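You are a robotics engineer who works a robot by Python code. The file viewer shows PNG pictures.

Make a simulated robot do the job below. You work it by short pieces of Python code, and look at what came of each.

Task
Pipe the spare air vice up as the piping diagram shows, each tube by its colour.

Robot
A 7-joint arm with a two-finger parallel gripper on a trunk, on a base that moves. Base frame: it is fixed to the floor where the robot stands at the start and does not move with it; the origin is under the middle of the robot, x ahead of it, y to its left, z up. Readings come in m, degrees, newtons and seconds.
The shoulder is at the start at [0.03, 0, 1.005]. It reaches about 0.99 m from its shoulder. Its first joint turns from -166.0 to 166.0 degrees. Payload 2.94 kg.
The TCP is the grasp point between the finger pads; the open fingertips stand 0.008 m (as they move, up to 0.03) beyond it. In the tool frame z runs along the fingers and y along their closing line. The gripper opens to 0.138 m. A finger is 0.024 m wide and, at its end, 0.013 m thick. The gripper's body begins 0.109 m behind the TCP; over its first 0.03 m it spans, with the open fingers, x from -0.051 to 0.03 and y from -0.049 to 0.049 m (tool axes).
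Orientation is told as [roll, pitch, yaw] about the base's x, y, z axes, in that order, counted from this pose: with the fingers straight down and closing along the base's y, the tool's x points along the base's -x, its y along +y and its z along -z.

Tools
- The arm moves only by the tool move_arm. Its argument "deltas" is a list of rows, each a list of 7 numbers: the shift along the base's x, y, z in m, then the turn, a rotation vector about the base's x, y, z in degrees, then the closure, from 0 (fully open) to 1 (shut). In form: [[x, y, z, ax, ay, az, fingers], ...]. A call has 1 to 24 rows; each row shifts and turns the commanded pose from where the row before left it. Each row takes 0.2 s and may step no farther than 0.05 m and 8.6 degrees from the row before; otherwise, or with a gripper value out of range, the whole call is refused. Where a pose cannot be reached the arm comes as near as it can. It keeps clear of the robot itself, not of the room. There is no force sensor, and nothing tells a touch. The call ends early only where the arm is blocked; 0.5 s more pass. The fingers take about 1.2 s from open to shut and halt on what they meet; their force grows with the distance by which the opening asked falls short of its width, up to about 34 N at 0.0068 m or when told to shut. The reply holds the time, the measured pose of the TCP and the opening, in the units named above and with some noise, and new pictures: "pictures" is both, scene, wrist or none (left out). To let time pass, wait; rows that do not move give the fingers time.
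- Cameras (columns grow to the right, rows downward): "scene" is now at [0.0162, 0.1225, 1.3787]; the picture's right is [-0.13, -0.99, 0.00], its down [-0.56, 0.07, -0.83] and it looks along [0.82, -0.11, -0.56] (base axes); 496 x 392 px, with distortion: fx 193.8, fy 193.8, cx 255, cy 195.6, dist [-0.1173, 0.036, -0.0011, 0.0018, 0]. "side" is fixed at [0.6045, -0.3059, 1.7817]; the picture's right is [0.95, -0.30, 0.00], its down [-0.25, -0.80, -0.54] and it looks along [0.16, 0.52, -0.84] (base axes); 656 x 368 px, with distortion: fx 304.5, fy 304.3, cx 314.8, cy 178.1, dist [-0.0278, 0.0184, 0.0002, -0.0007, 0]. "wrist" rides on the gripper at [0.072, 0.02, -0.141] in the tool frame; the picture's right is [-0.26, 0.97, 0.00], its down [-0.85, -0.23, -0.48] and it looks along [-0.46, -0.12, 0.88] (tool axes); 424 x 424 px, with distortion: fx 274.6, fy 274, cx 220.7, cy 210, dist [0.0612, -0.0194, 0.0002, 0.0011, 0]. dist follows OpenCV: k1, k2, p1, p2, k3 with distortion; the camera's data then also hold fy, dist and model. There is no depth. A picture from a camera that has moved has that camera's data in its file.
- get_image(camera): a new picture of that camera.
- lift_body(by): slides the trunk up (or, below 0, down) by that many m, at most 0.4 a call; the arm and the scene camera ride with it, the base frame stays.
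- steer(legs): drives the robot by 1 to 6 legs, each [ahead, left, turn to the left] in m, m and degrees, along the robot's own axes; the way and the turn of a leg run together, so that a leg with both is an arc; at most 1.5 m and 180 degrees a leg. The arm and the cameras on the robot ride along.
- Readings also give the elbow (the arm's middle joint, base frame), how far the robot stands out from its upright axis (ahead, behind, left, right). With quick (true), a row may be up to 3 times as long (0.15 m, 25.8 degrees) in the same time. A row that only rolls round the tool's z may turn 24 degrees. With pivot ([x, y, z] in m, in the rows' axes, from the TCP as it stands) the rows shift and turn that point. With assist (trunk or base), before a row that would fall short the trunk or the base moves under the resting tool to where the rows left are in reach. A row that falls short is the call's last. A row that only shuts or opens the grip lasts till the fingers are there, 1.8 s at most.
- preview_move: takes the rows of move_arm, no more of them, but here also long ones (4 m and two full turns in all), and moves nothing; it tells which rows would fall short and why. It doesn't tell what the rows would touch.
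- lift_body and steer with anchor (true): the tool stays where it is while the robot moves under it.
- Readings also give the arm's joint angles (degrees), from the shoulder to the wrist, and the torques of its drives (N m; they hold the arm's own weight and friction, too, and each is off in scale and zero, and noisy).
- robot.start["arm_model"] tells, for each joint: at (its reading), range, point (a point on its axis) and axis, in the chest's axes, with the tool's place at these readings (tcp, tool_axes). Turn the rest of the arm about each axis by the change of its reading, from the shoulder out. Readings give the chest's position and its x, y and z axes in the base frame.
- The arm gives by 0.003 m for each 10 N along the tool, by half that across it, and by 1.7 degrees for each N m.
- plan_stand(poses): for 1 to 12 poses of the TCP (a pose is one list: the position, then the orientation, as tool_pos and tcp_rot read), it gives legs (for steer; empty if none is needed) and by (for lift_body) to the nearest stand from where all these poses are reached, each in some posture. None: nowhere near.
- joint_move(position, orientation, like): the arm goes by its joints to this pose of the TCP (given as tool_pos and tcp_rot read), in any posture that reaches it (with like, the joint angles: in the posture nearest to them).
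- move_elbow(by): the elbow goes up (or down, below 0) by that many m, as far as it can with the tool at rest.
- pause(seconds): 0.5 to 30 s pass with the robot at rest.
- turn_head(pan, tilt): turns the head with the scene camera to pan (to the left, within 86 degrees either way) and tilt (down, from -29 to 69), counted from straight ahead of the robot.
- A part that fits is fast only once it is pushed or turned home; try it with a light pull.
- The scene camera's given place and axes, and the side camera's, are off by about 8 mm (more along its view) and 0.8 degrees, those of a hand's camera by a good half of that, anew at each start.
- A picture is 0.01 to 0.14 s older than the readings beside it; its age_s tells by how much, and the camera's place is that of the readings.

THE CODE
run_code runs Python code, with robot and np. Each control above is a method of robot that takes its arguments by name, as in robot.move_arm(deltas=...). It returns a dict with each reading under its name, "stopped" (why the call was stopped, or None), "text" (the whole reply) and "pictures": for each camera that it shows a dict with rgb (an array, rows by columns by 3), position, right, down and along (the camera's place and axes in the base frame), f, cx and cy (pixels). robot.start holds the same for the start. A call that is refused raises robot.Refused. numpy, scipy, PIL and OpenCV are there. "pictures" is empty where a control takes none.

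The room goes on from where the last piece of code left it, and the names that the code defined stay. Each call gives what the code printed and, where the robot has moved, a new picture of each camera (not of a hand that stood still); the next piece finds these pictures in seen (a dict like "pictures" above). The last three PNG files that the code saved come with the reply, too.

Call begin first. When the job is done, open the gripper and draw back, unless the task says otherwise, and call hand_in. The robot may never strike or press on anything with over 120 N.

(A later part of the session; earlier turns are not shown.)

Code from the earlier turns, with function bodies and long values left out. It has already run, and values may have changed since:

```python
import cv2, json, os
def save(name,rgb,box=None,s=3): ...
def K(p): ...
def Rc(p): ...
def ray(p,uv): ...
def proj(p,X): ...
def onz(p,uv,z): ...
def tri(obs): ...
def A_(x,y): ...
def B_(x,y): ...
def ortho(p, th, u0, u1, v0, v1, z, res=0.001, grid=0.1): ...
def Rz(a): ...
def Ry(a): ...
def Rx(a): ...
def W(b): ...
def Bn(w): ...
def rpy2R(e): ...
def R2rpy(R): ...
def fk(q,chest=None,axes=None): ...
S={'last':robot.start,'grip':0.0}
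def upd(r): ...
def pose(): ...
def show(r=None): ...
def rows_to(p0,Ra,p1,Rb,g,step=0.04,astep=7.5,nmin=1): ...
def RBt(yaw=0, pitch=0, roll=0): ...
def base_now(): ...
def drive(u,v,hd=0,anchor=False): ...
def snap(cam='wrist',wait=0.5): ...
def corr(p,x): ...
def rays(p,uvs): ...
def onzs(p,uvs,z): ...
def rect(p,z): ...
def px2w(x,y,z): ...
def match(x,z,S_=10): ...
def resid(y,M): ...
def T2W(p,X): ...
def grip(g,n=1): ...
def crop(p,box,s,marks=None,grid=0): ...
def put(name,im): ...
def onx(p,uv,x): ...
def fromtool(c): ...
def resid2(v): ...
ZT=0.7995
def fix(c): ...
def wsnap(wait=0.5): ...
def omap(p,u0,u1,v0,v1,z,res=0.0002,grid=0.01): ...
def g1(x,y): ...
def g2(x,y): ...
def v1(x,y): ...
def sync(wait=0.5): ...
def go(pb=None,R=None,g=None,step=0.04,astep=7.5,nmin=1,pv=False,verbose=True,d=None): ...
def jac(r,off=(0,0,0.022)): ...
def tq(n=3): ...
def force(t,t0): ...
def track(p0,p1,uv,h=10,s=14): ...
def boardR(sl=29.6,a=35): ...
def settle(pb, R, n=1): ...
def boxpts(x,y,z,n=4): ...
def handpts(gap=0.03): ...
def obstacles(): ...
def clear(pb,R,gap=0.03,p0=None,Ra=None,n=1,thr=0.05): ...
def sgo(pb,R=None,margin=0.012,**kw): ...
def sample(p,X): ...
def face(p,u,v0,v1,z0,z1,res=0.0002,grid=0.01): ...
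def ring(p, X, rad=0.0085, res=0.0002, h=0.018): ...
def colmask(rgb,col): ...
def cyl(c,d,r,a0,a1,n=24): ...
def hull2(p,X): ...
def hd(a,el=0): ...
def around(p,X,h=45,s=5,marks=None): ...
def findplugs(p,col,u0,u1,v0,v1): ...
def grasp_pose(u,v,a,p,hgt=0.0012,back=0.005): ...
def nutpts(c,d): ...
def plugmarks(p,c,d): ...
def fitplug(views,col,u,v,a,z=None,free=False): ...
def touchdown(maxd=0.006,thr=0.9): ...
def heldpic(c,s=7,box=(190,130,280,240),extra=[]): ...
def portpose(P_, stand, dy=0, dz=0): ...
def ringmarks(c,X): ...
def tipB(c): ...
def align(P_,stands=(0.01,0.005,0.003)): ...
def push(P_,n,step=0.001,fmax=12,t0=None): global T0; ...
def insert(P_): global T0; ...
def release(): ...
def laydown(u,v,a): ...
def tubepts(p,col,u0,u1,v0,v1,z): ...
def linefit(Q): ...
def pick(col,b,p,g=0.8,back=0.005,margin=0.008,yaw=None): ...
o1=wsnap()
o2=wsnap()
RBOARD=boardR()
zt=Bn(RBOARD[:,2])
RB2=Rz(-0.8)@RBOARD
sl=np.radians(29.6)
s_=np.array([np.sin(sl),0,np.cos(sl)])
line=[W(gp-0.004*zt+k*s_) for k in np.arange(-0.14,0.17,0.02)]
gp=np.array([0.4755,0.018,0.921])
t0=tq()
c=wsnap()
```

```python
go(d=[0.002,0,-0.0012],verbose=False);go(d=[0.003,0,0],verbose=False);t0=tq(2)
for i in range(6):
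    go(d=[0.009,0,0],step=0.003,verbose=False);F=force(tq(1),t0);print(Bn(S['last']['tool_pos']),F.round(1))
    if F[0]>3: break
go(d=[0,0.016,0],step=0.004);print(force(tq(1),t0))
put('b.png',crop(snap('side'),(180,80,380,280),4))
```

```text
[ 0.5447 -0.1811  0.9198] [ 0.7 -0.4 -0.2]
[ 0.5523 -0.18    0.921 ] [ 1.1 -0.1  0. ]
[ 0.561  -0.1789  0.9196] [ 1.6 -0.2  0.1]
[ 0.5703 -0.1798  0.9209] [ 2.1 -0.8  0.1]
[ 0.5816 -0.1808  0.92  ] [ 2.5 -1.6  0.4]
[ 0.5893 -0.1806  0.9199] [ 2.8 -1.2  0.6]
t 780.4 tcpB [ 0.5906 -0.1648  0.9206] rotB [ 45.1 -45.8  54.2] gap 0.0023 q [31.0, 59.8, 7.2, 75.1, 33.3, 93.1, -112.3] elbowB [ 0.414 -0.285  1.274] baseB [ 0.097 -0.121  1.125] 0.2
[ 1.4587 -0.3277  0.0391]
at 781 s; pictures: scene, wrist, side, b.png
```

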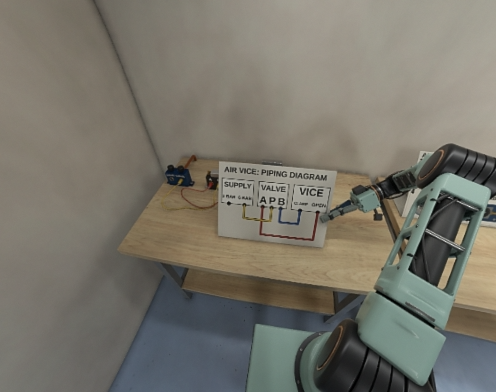

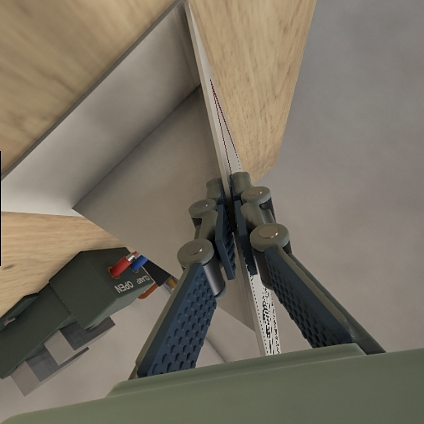

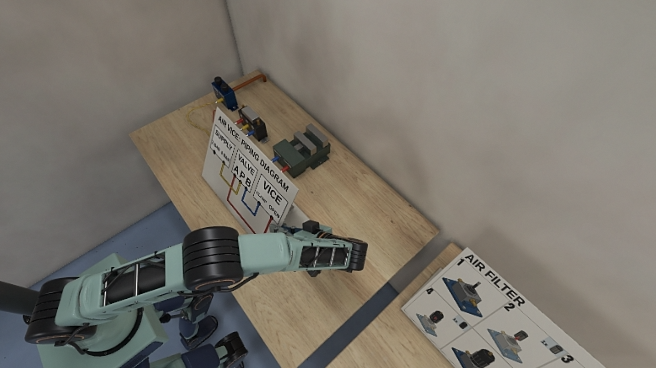

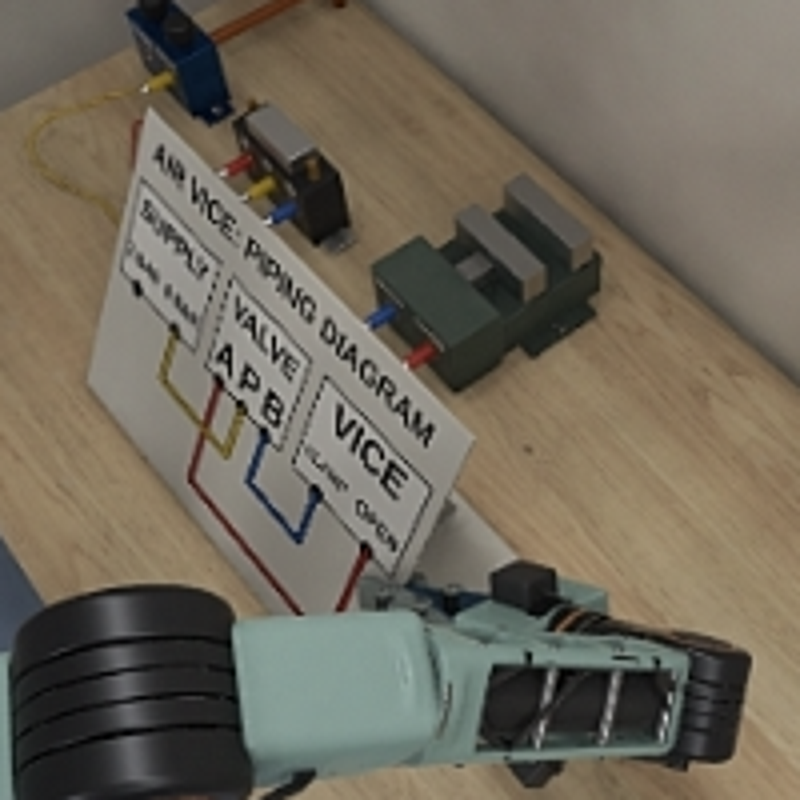

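```python
grip(0.9);grip(0.68)
go(d=-0.10*zt,step=0.02);BOARD=[-0.022,-0.010];cB=wsnap()
sgo([0.66,-0.30,1.12],RBt(60,5))
upd(robot.lift_body(by=0.09));sync()
drive(0.15,0.05);sync()
sgo([0.82,0.08,1.13],RBt(0,-5),g=0.0);o1=wsnap()
put('a.png',omap(o1,0.60,0.86,-0.22,0.45,ZT+0.002,0.0005,0.05))
```

```text
t 784.3 tcpB [ 0.617  -0.2485  0.9699] rotB [ 44.5 -45.4  55.1] gap 0.0438 q [34.3, 65.4, 5.4, 52.9, 32.0, 109.7, -107.1] elbowB [ 0.412 -0.309  1.242] baseB [ 0.097 -0.121  1.123] 0.2
clear {'board': 0.046, 'card2': 0.013}
t 786.9 tcpB [ 0.6606 -0.2995  1.1193] rotB [ 0.1 -5.2 59.9] gap 0.0438 q [16.1, 29.4, -8.0, 71.2, 9.3, 79.3, -84.7] elbowB [ 0.326 -0.182  1.42 ] baseB [ 0.097 -0.121  1.123] 0.2
t 791.3 tcpB [ 0.7121 -0.13    1.2096] rotB [ 0.2 -5.3 59.8] gap 0.0438 q [14.9, 29.5, -10.0, 71.2, 10.3, 79.5, -85.4] elbowB [ 0.38  -0.007  1.508] baseB [0.152 0.047 1.213] -0.4
t 794.7 tcpB [0.8192 0.0786 1.1311] rotB [-0.2  5.  -0.3] gap 0.1377 q [-8.9, 53.9, -17.3, 42.4, 13.6, 90.1, -2.7] elbowB [0.49  0.088 1.396] baseB [0.152 0.048 1.213] -0.4
at 795 s; pictures: scene, wrist, side, a.png
```

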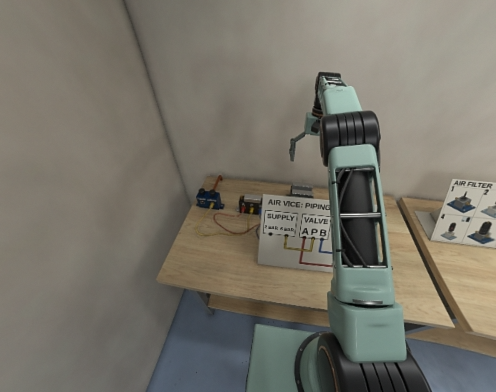

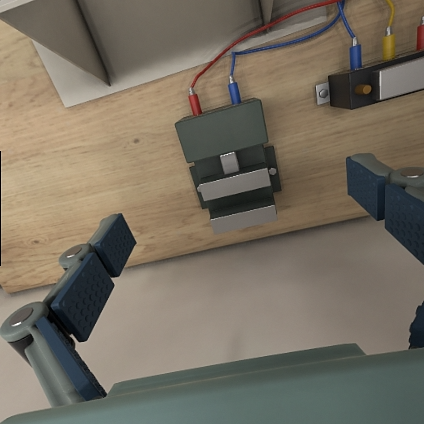

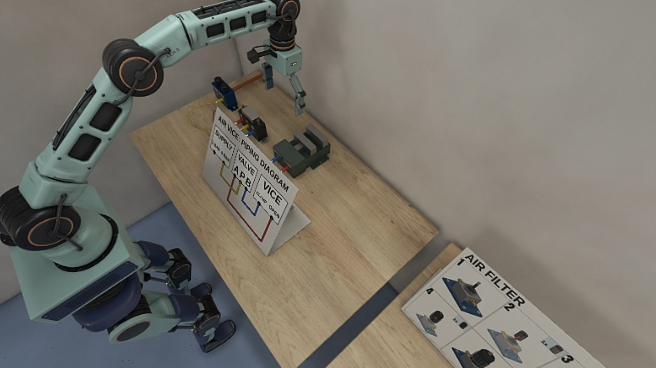

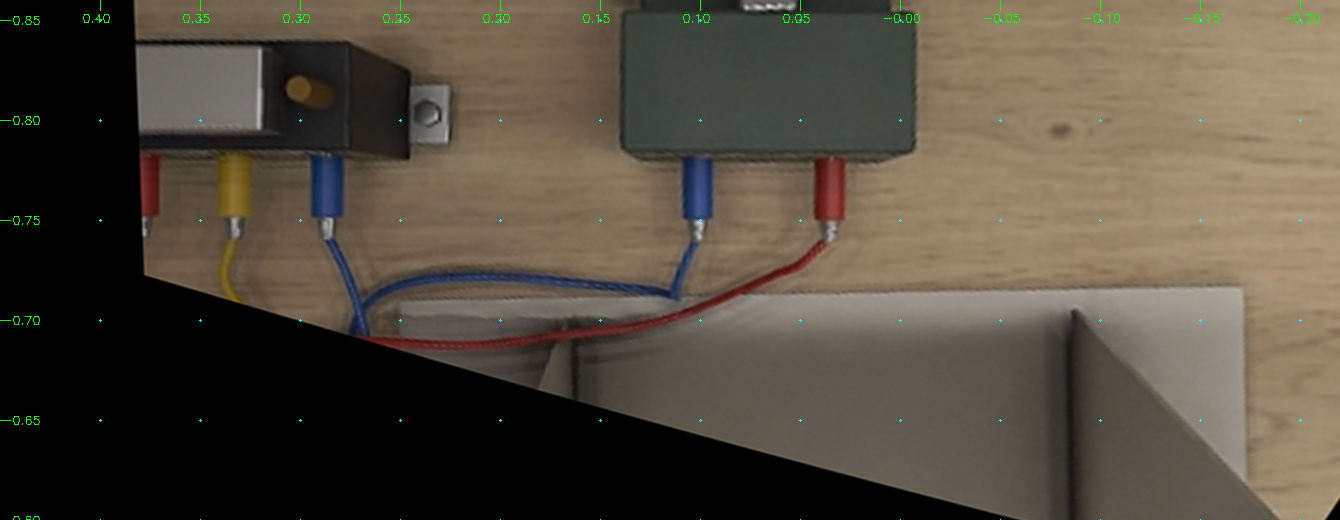

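```python
sgo([0.80,0.36,1.10],RBt(0,0));o2=wsnap()
sgo([0.76,0.36,1.05],RBt(-85,12),g=0.0);o3=wsnap()
put('a.png',np.vstack([omap(o1,0.725,0.80,0.0,0.30,0.846,0.0002,0.01),omap(o2,0.725,0.80,0.25,0.55,0.846,0.0002,0.01)]))
put('b.png',crop(o3,(0,0,424,424),2.5)[::-1,::-1].copy())
put('c.png',omap(o2,0.55,0.86,0.1,0.66,ZT+0.002,0.0005,0.05))
```

```text
t 797.3 tcpB [0.7984 0.359  1.1006] rotB [-0.3  0.1 -0.1] gap 0.1377 q [-30.1, 64.5, -14.5, 25.9, 12.8, 90.5, 23.8] elbowB [0.479 0.215 1.34 ] baseB [0.152 0.048 1.213] -0.4
clear {'board': 0.038}
t 800.6 tcpB [0.7583 0.3607 1.0518] rotB [  0.1 -11.7 -85.3] gap 0.1377 q [-44.3, 62.8, -33.3, 43.4, 18.3, 83.3, 108.6] elbowB [0.433 0.272 1.348] baseB [0.152 0.048 1.21 ] -0.4
Traceback (most recent call last):
  File "code71", line 4, in <module>
    put('a.png',np.vstack([omap(o1,0.725,0.80,0.0,0.30,0.846,0.0002,0.01),omap(o2,0.725,0.80,0.25,0.55,0.846,0.0002,0.01)]))
                ~~~~~~~~~^^^^^^^^^^^^^^^^^^^^^^^^^^^^^^^^^^^^^^^^^^^^^^^^^^^^^^^^^^^^^^^^^^^^^^^^^^^^^^^^^^^^^^^^^^^^^^^^^^
ValueError: all the input array dimensions except for the concatenation axis must match exactly, but along dimension 1, the array at index 0 has size 1500 and the array at index 1 has size 1501
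at 801 s; pictures: scene, wrist, side
```

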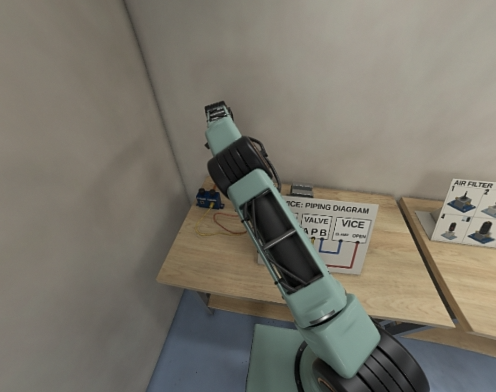

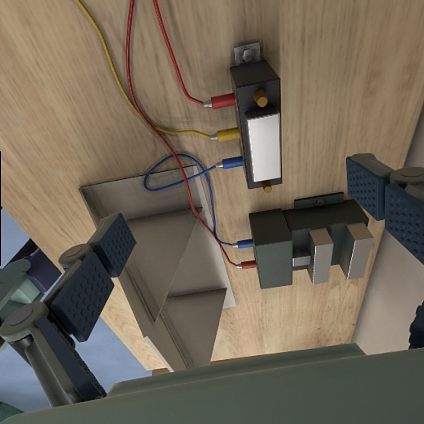

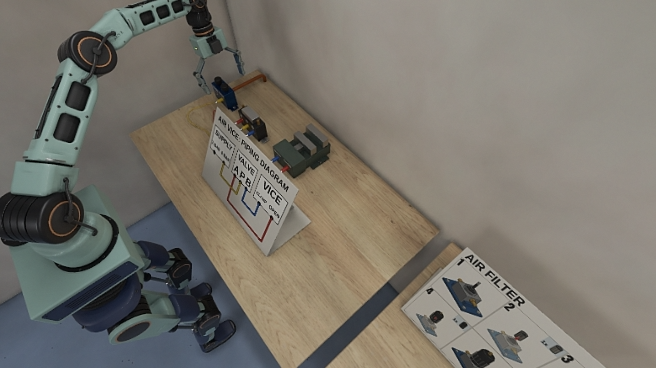

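```python
put('a.png',np.vstack([omap(o1,0.725,0.80,0.0,0.30,0.846,0.0002,0.01)[:,:1500],omap(o2,0.725,0.80,0.25,0.55,0.846,0.0002,0.01)[:,:1500]]))
put('b.png',crop(o3,(60,60,330,330),4)[::-1,::-1].copy())
sgo([0.74,0.36,1.22],RBt(-40,5))
sgo([0.52,0.15,1.24],RBt(0,0))
drive(-0.05,0.0);sync();upd(robot.pause(seconds=3))
s1=snap('side');s0=robot.start['pictures']['side']
put('c.png',np.hstack([s0['rgb'],s1['rgb'],np.clip(cv2.absdiff(s0['rgb'],s1['rgb']).astype(int)*3,0,255).astype('u1')]))
for nme,uv in [('foot BR',(269.5,248.8)),('foot rear R',(313.8,215.5))]:
    d=track(s0,s1,uv,5,12);print(nme,d,Bn(onz(s1,np.array(uv)+d,ZT)-onz(s0,uv,ZT)))
print('neighbour card shift px',track(s0,s1,(480,280),20,6))
```

```text
t 803.0 tcpB [0.7378 0.3596 1.2206] rotB [  0.2  -5.1 -40.2] gap 0.1377 q [-40.6, 46.4, -24.6, 42.4, 13.2, 91.3, 64.1] elbowB [0.406 0.225 1.436] baseB [0.152 0.048 1.21 ] -0.4
t 805.1 tcpB [0.5217 0.1485 1.2425] rotB [ 0.4 -0.2 -0.2] gap 0.1377 q [-44.2, -5.3, -26.5, 110.2, -2.1, 74.3, 18.4] elbowB [0.191 0.041 1.574] baseB [0.152 0.048 1.212] -0.4
t 806.9 tcpB [0.3205 0.1029 1.2414] rotB [ 0.1 -0.1  0.3] gap 0.1377 q [-44.3, -5.0, -26.4, 109.9, -2.3, 74.5, 18.6] elbowB [-0.009 -0.006  1.574] baseB [-0.048  0.003  1.211] 0.3
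foot BR [-3.0573  6.8929] [-0.0215 -0.0128  0.    ]
foot rear R [-2.8869  5.4085] [-0.0213 -0.0096 -0.    ]
neighbour card shift px [-0.0069  0.008 ]
at 811 s; pictures: scene, wrist, side, a.png, b.png, c.png
```

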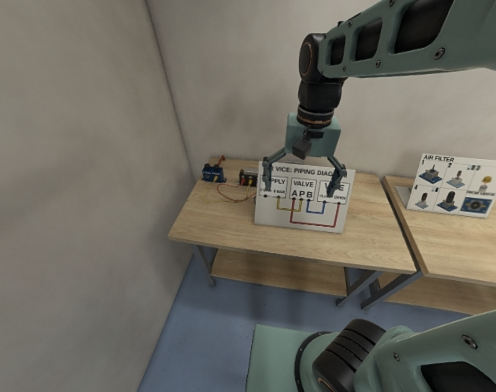

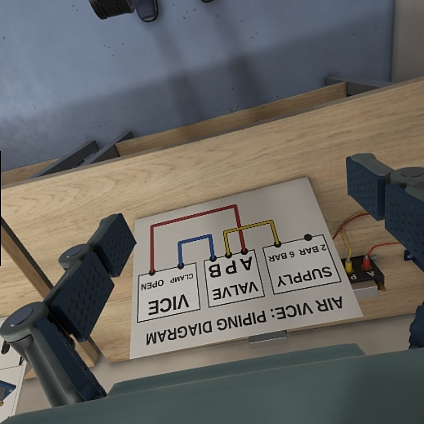

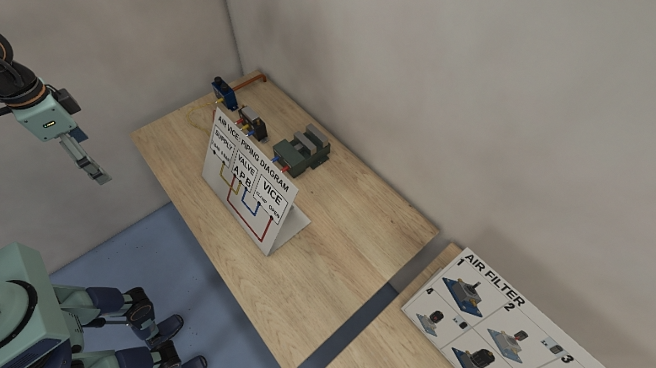

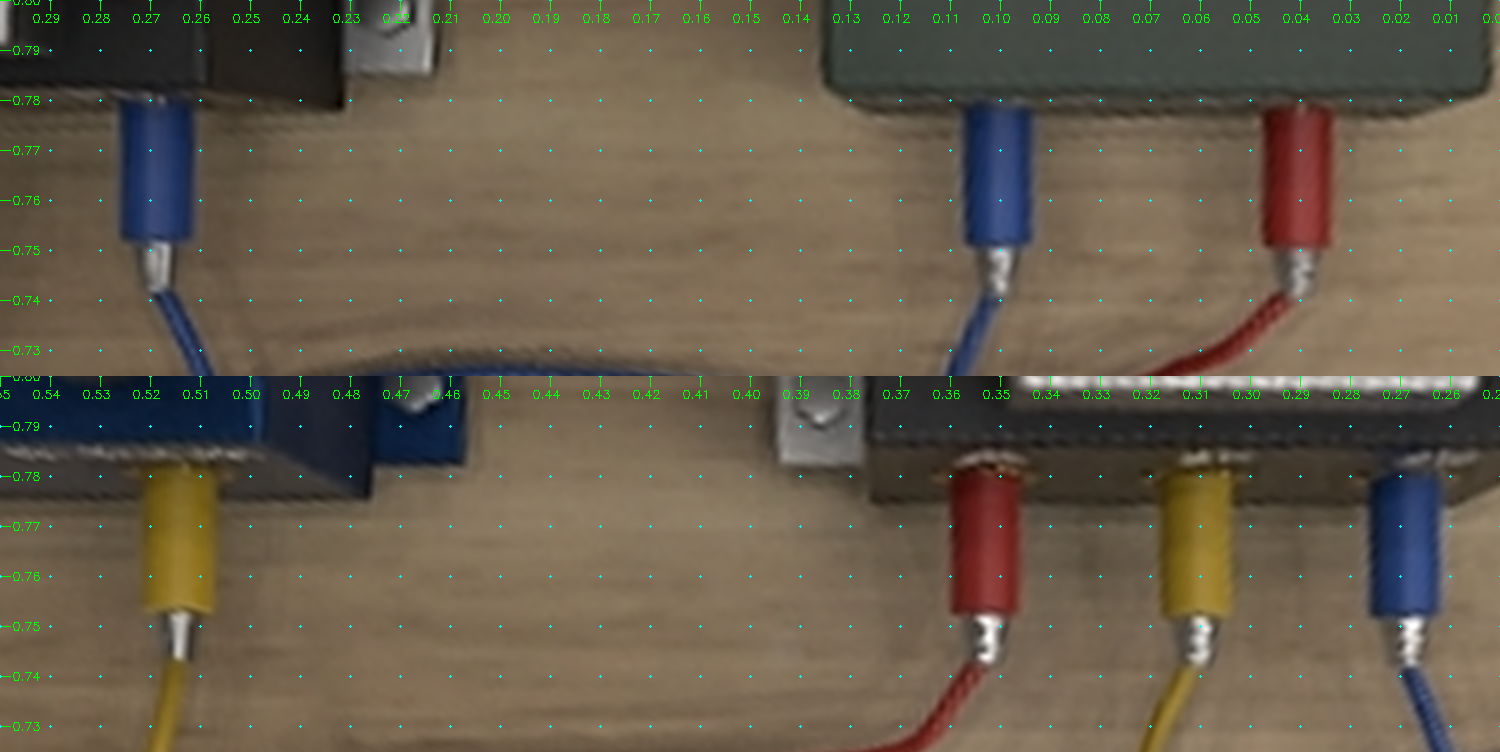

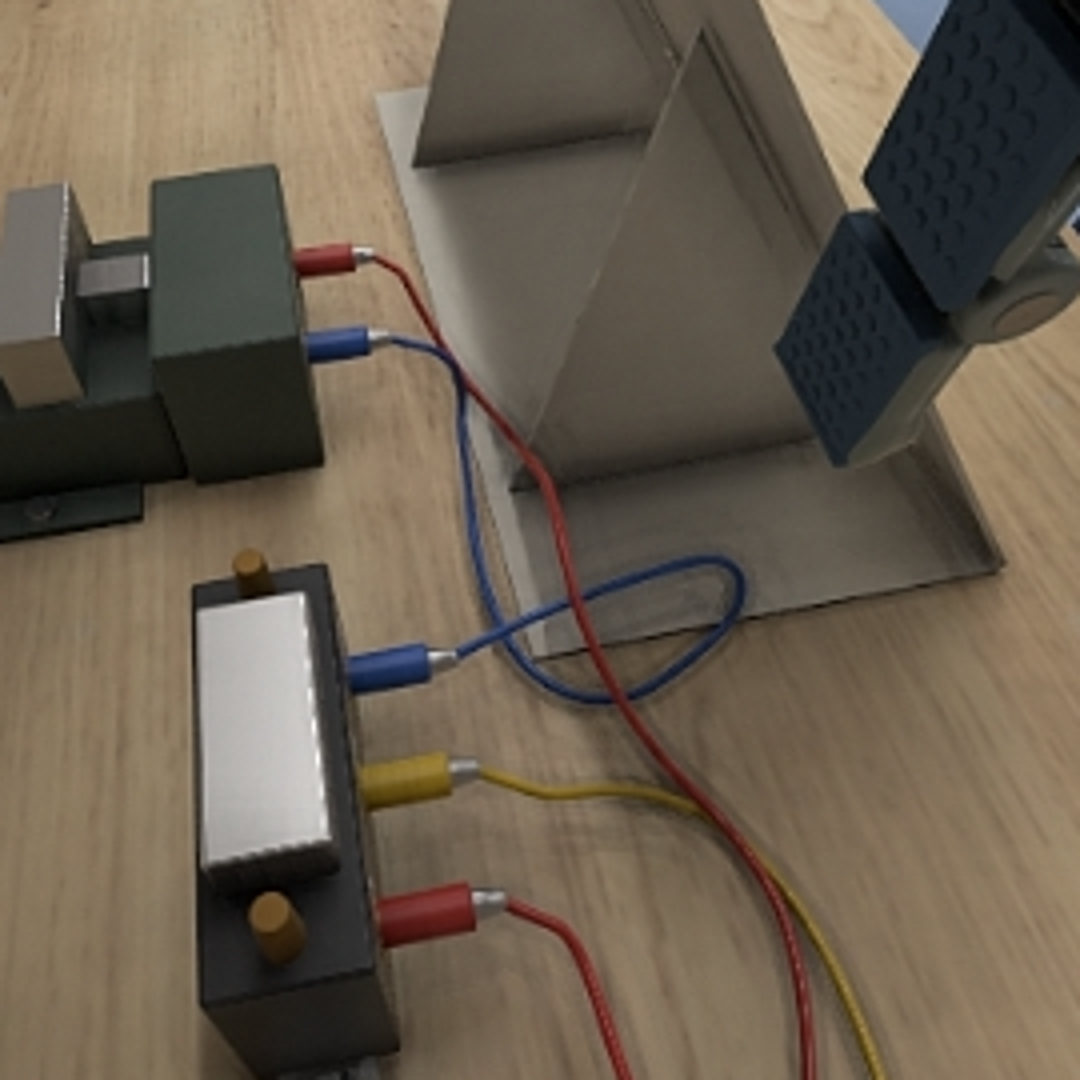

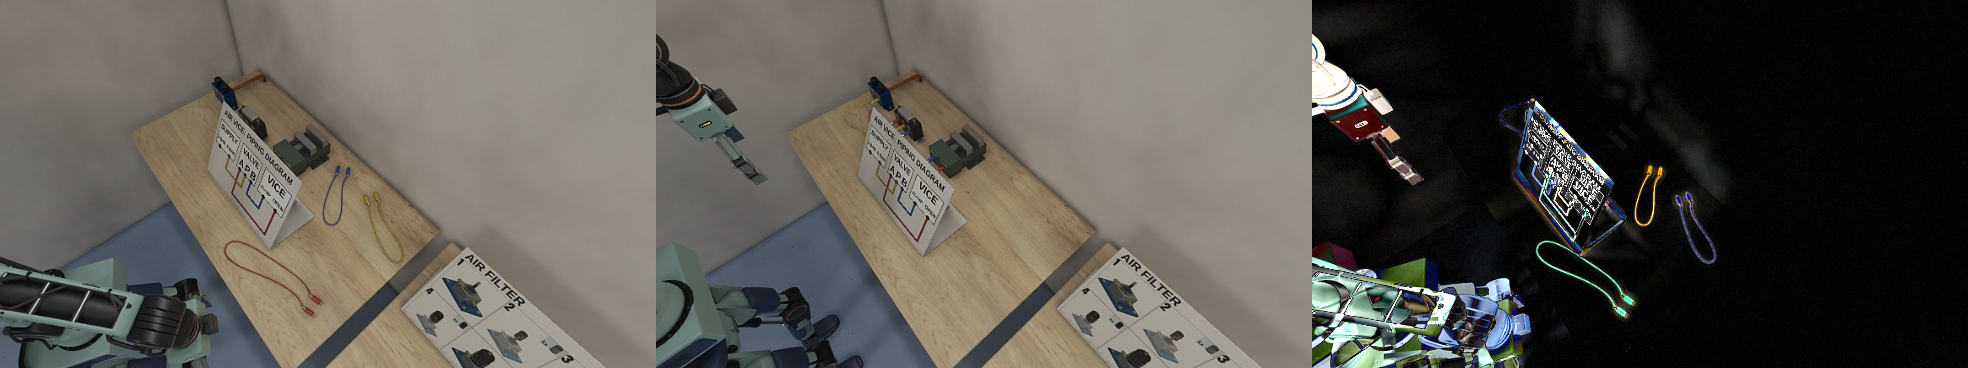

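Request:
hand_in()

```text
Handed in.
```

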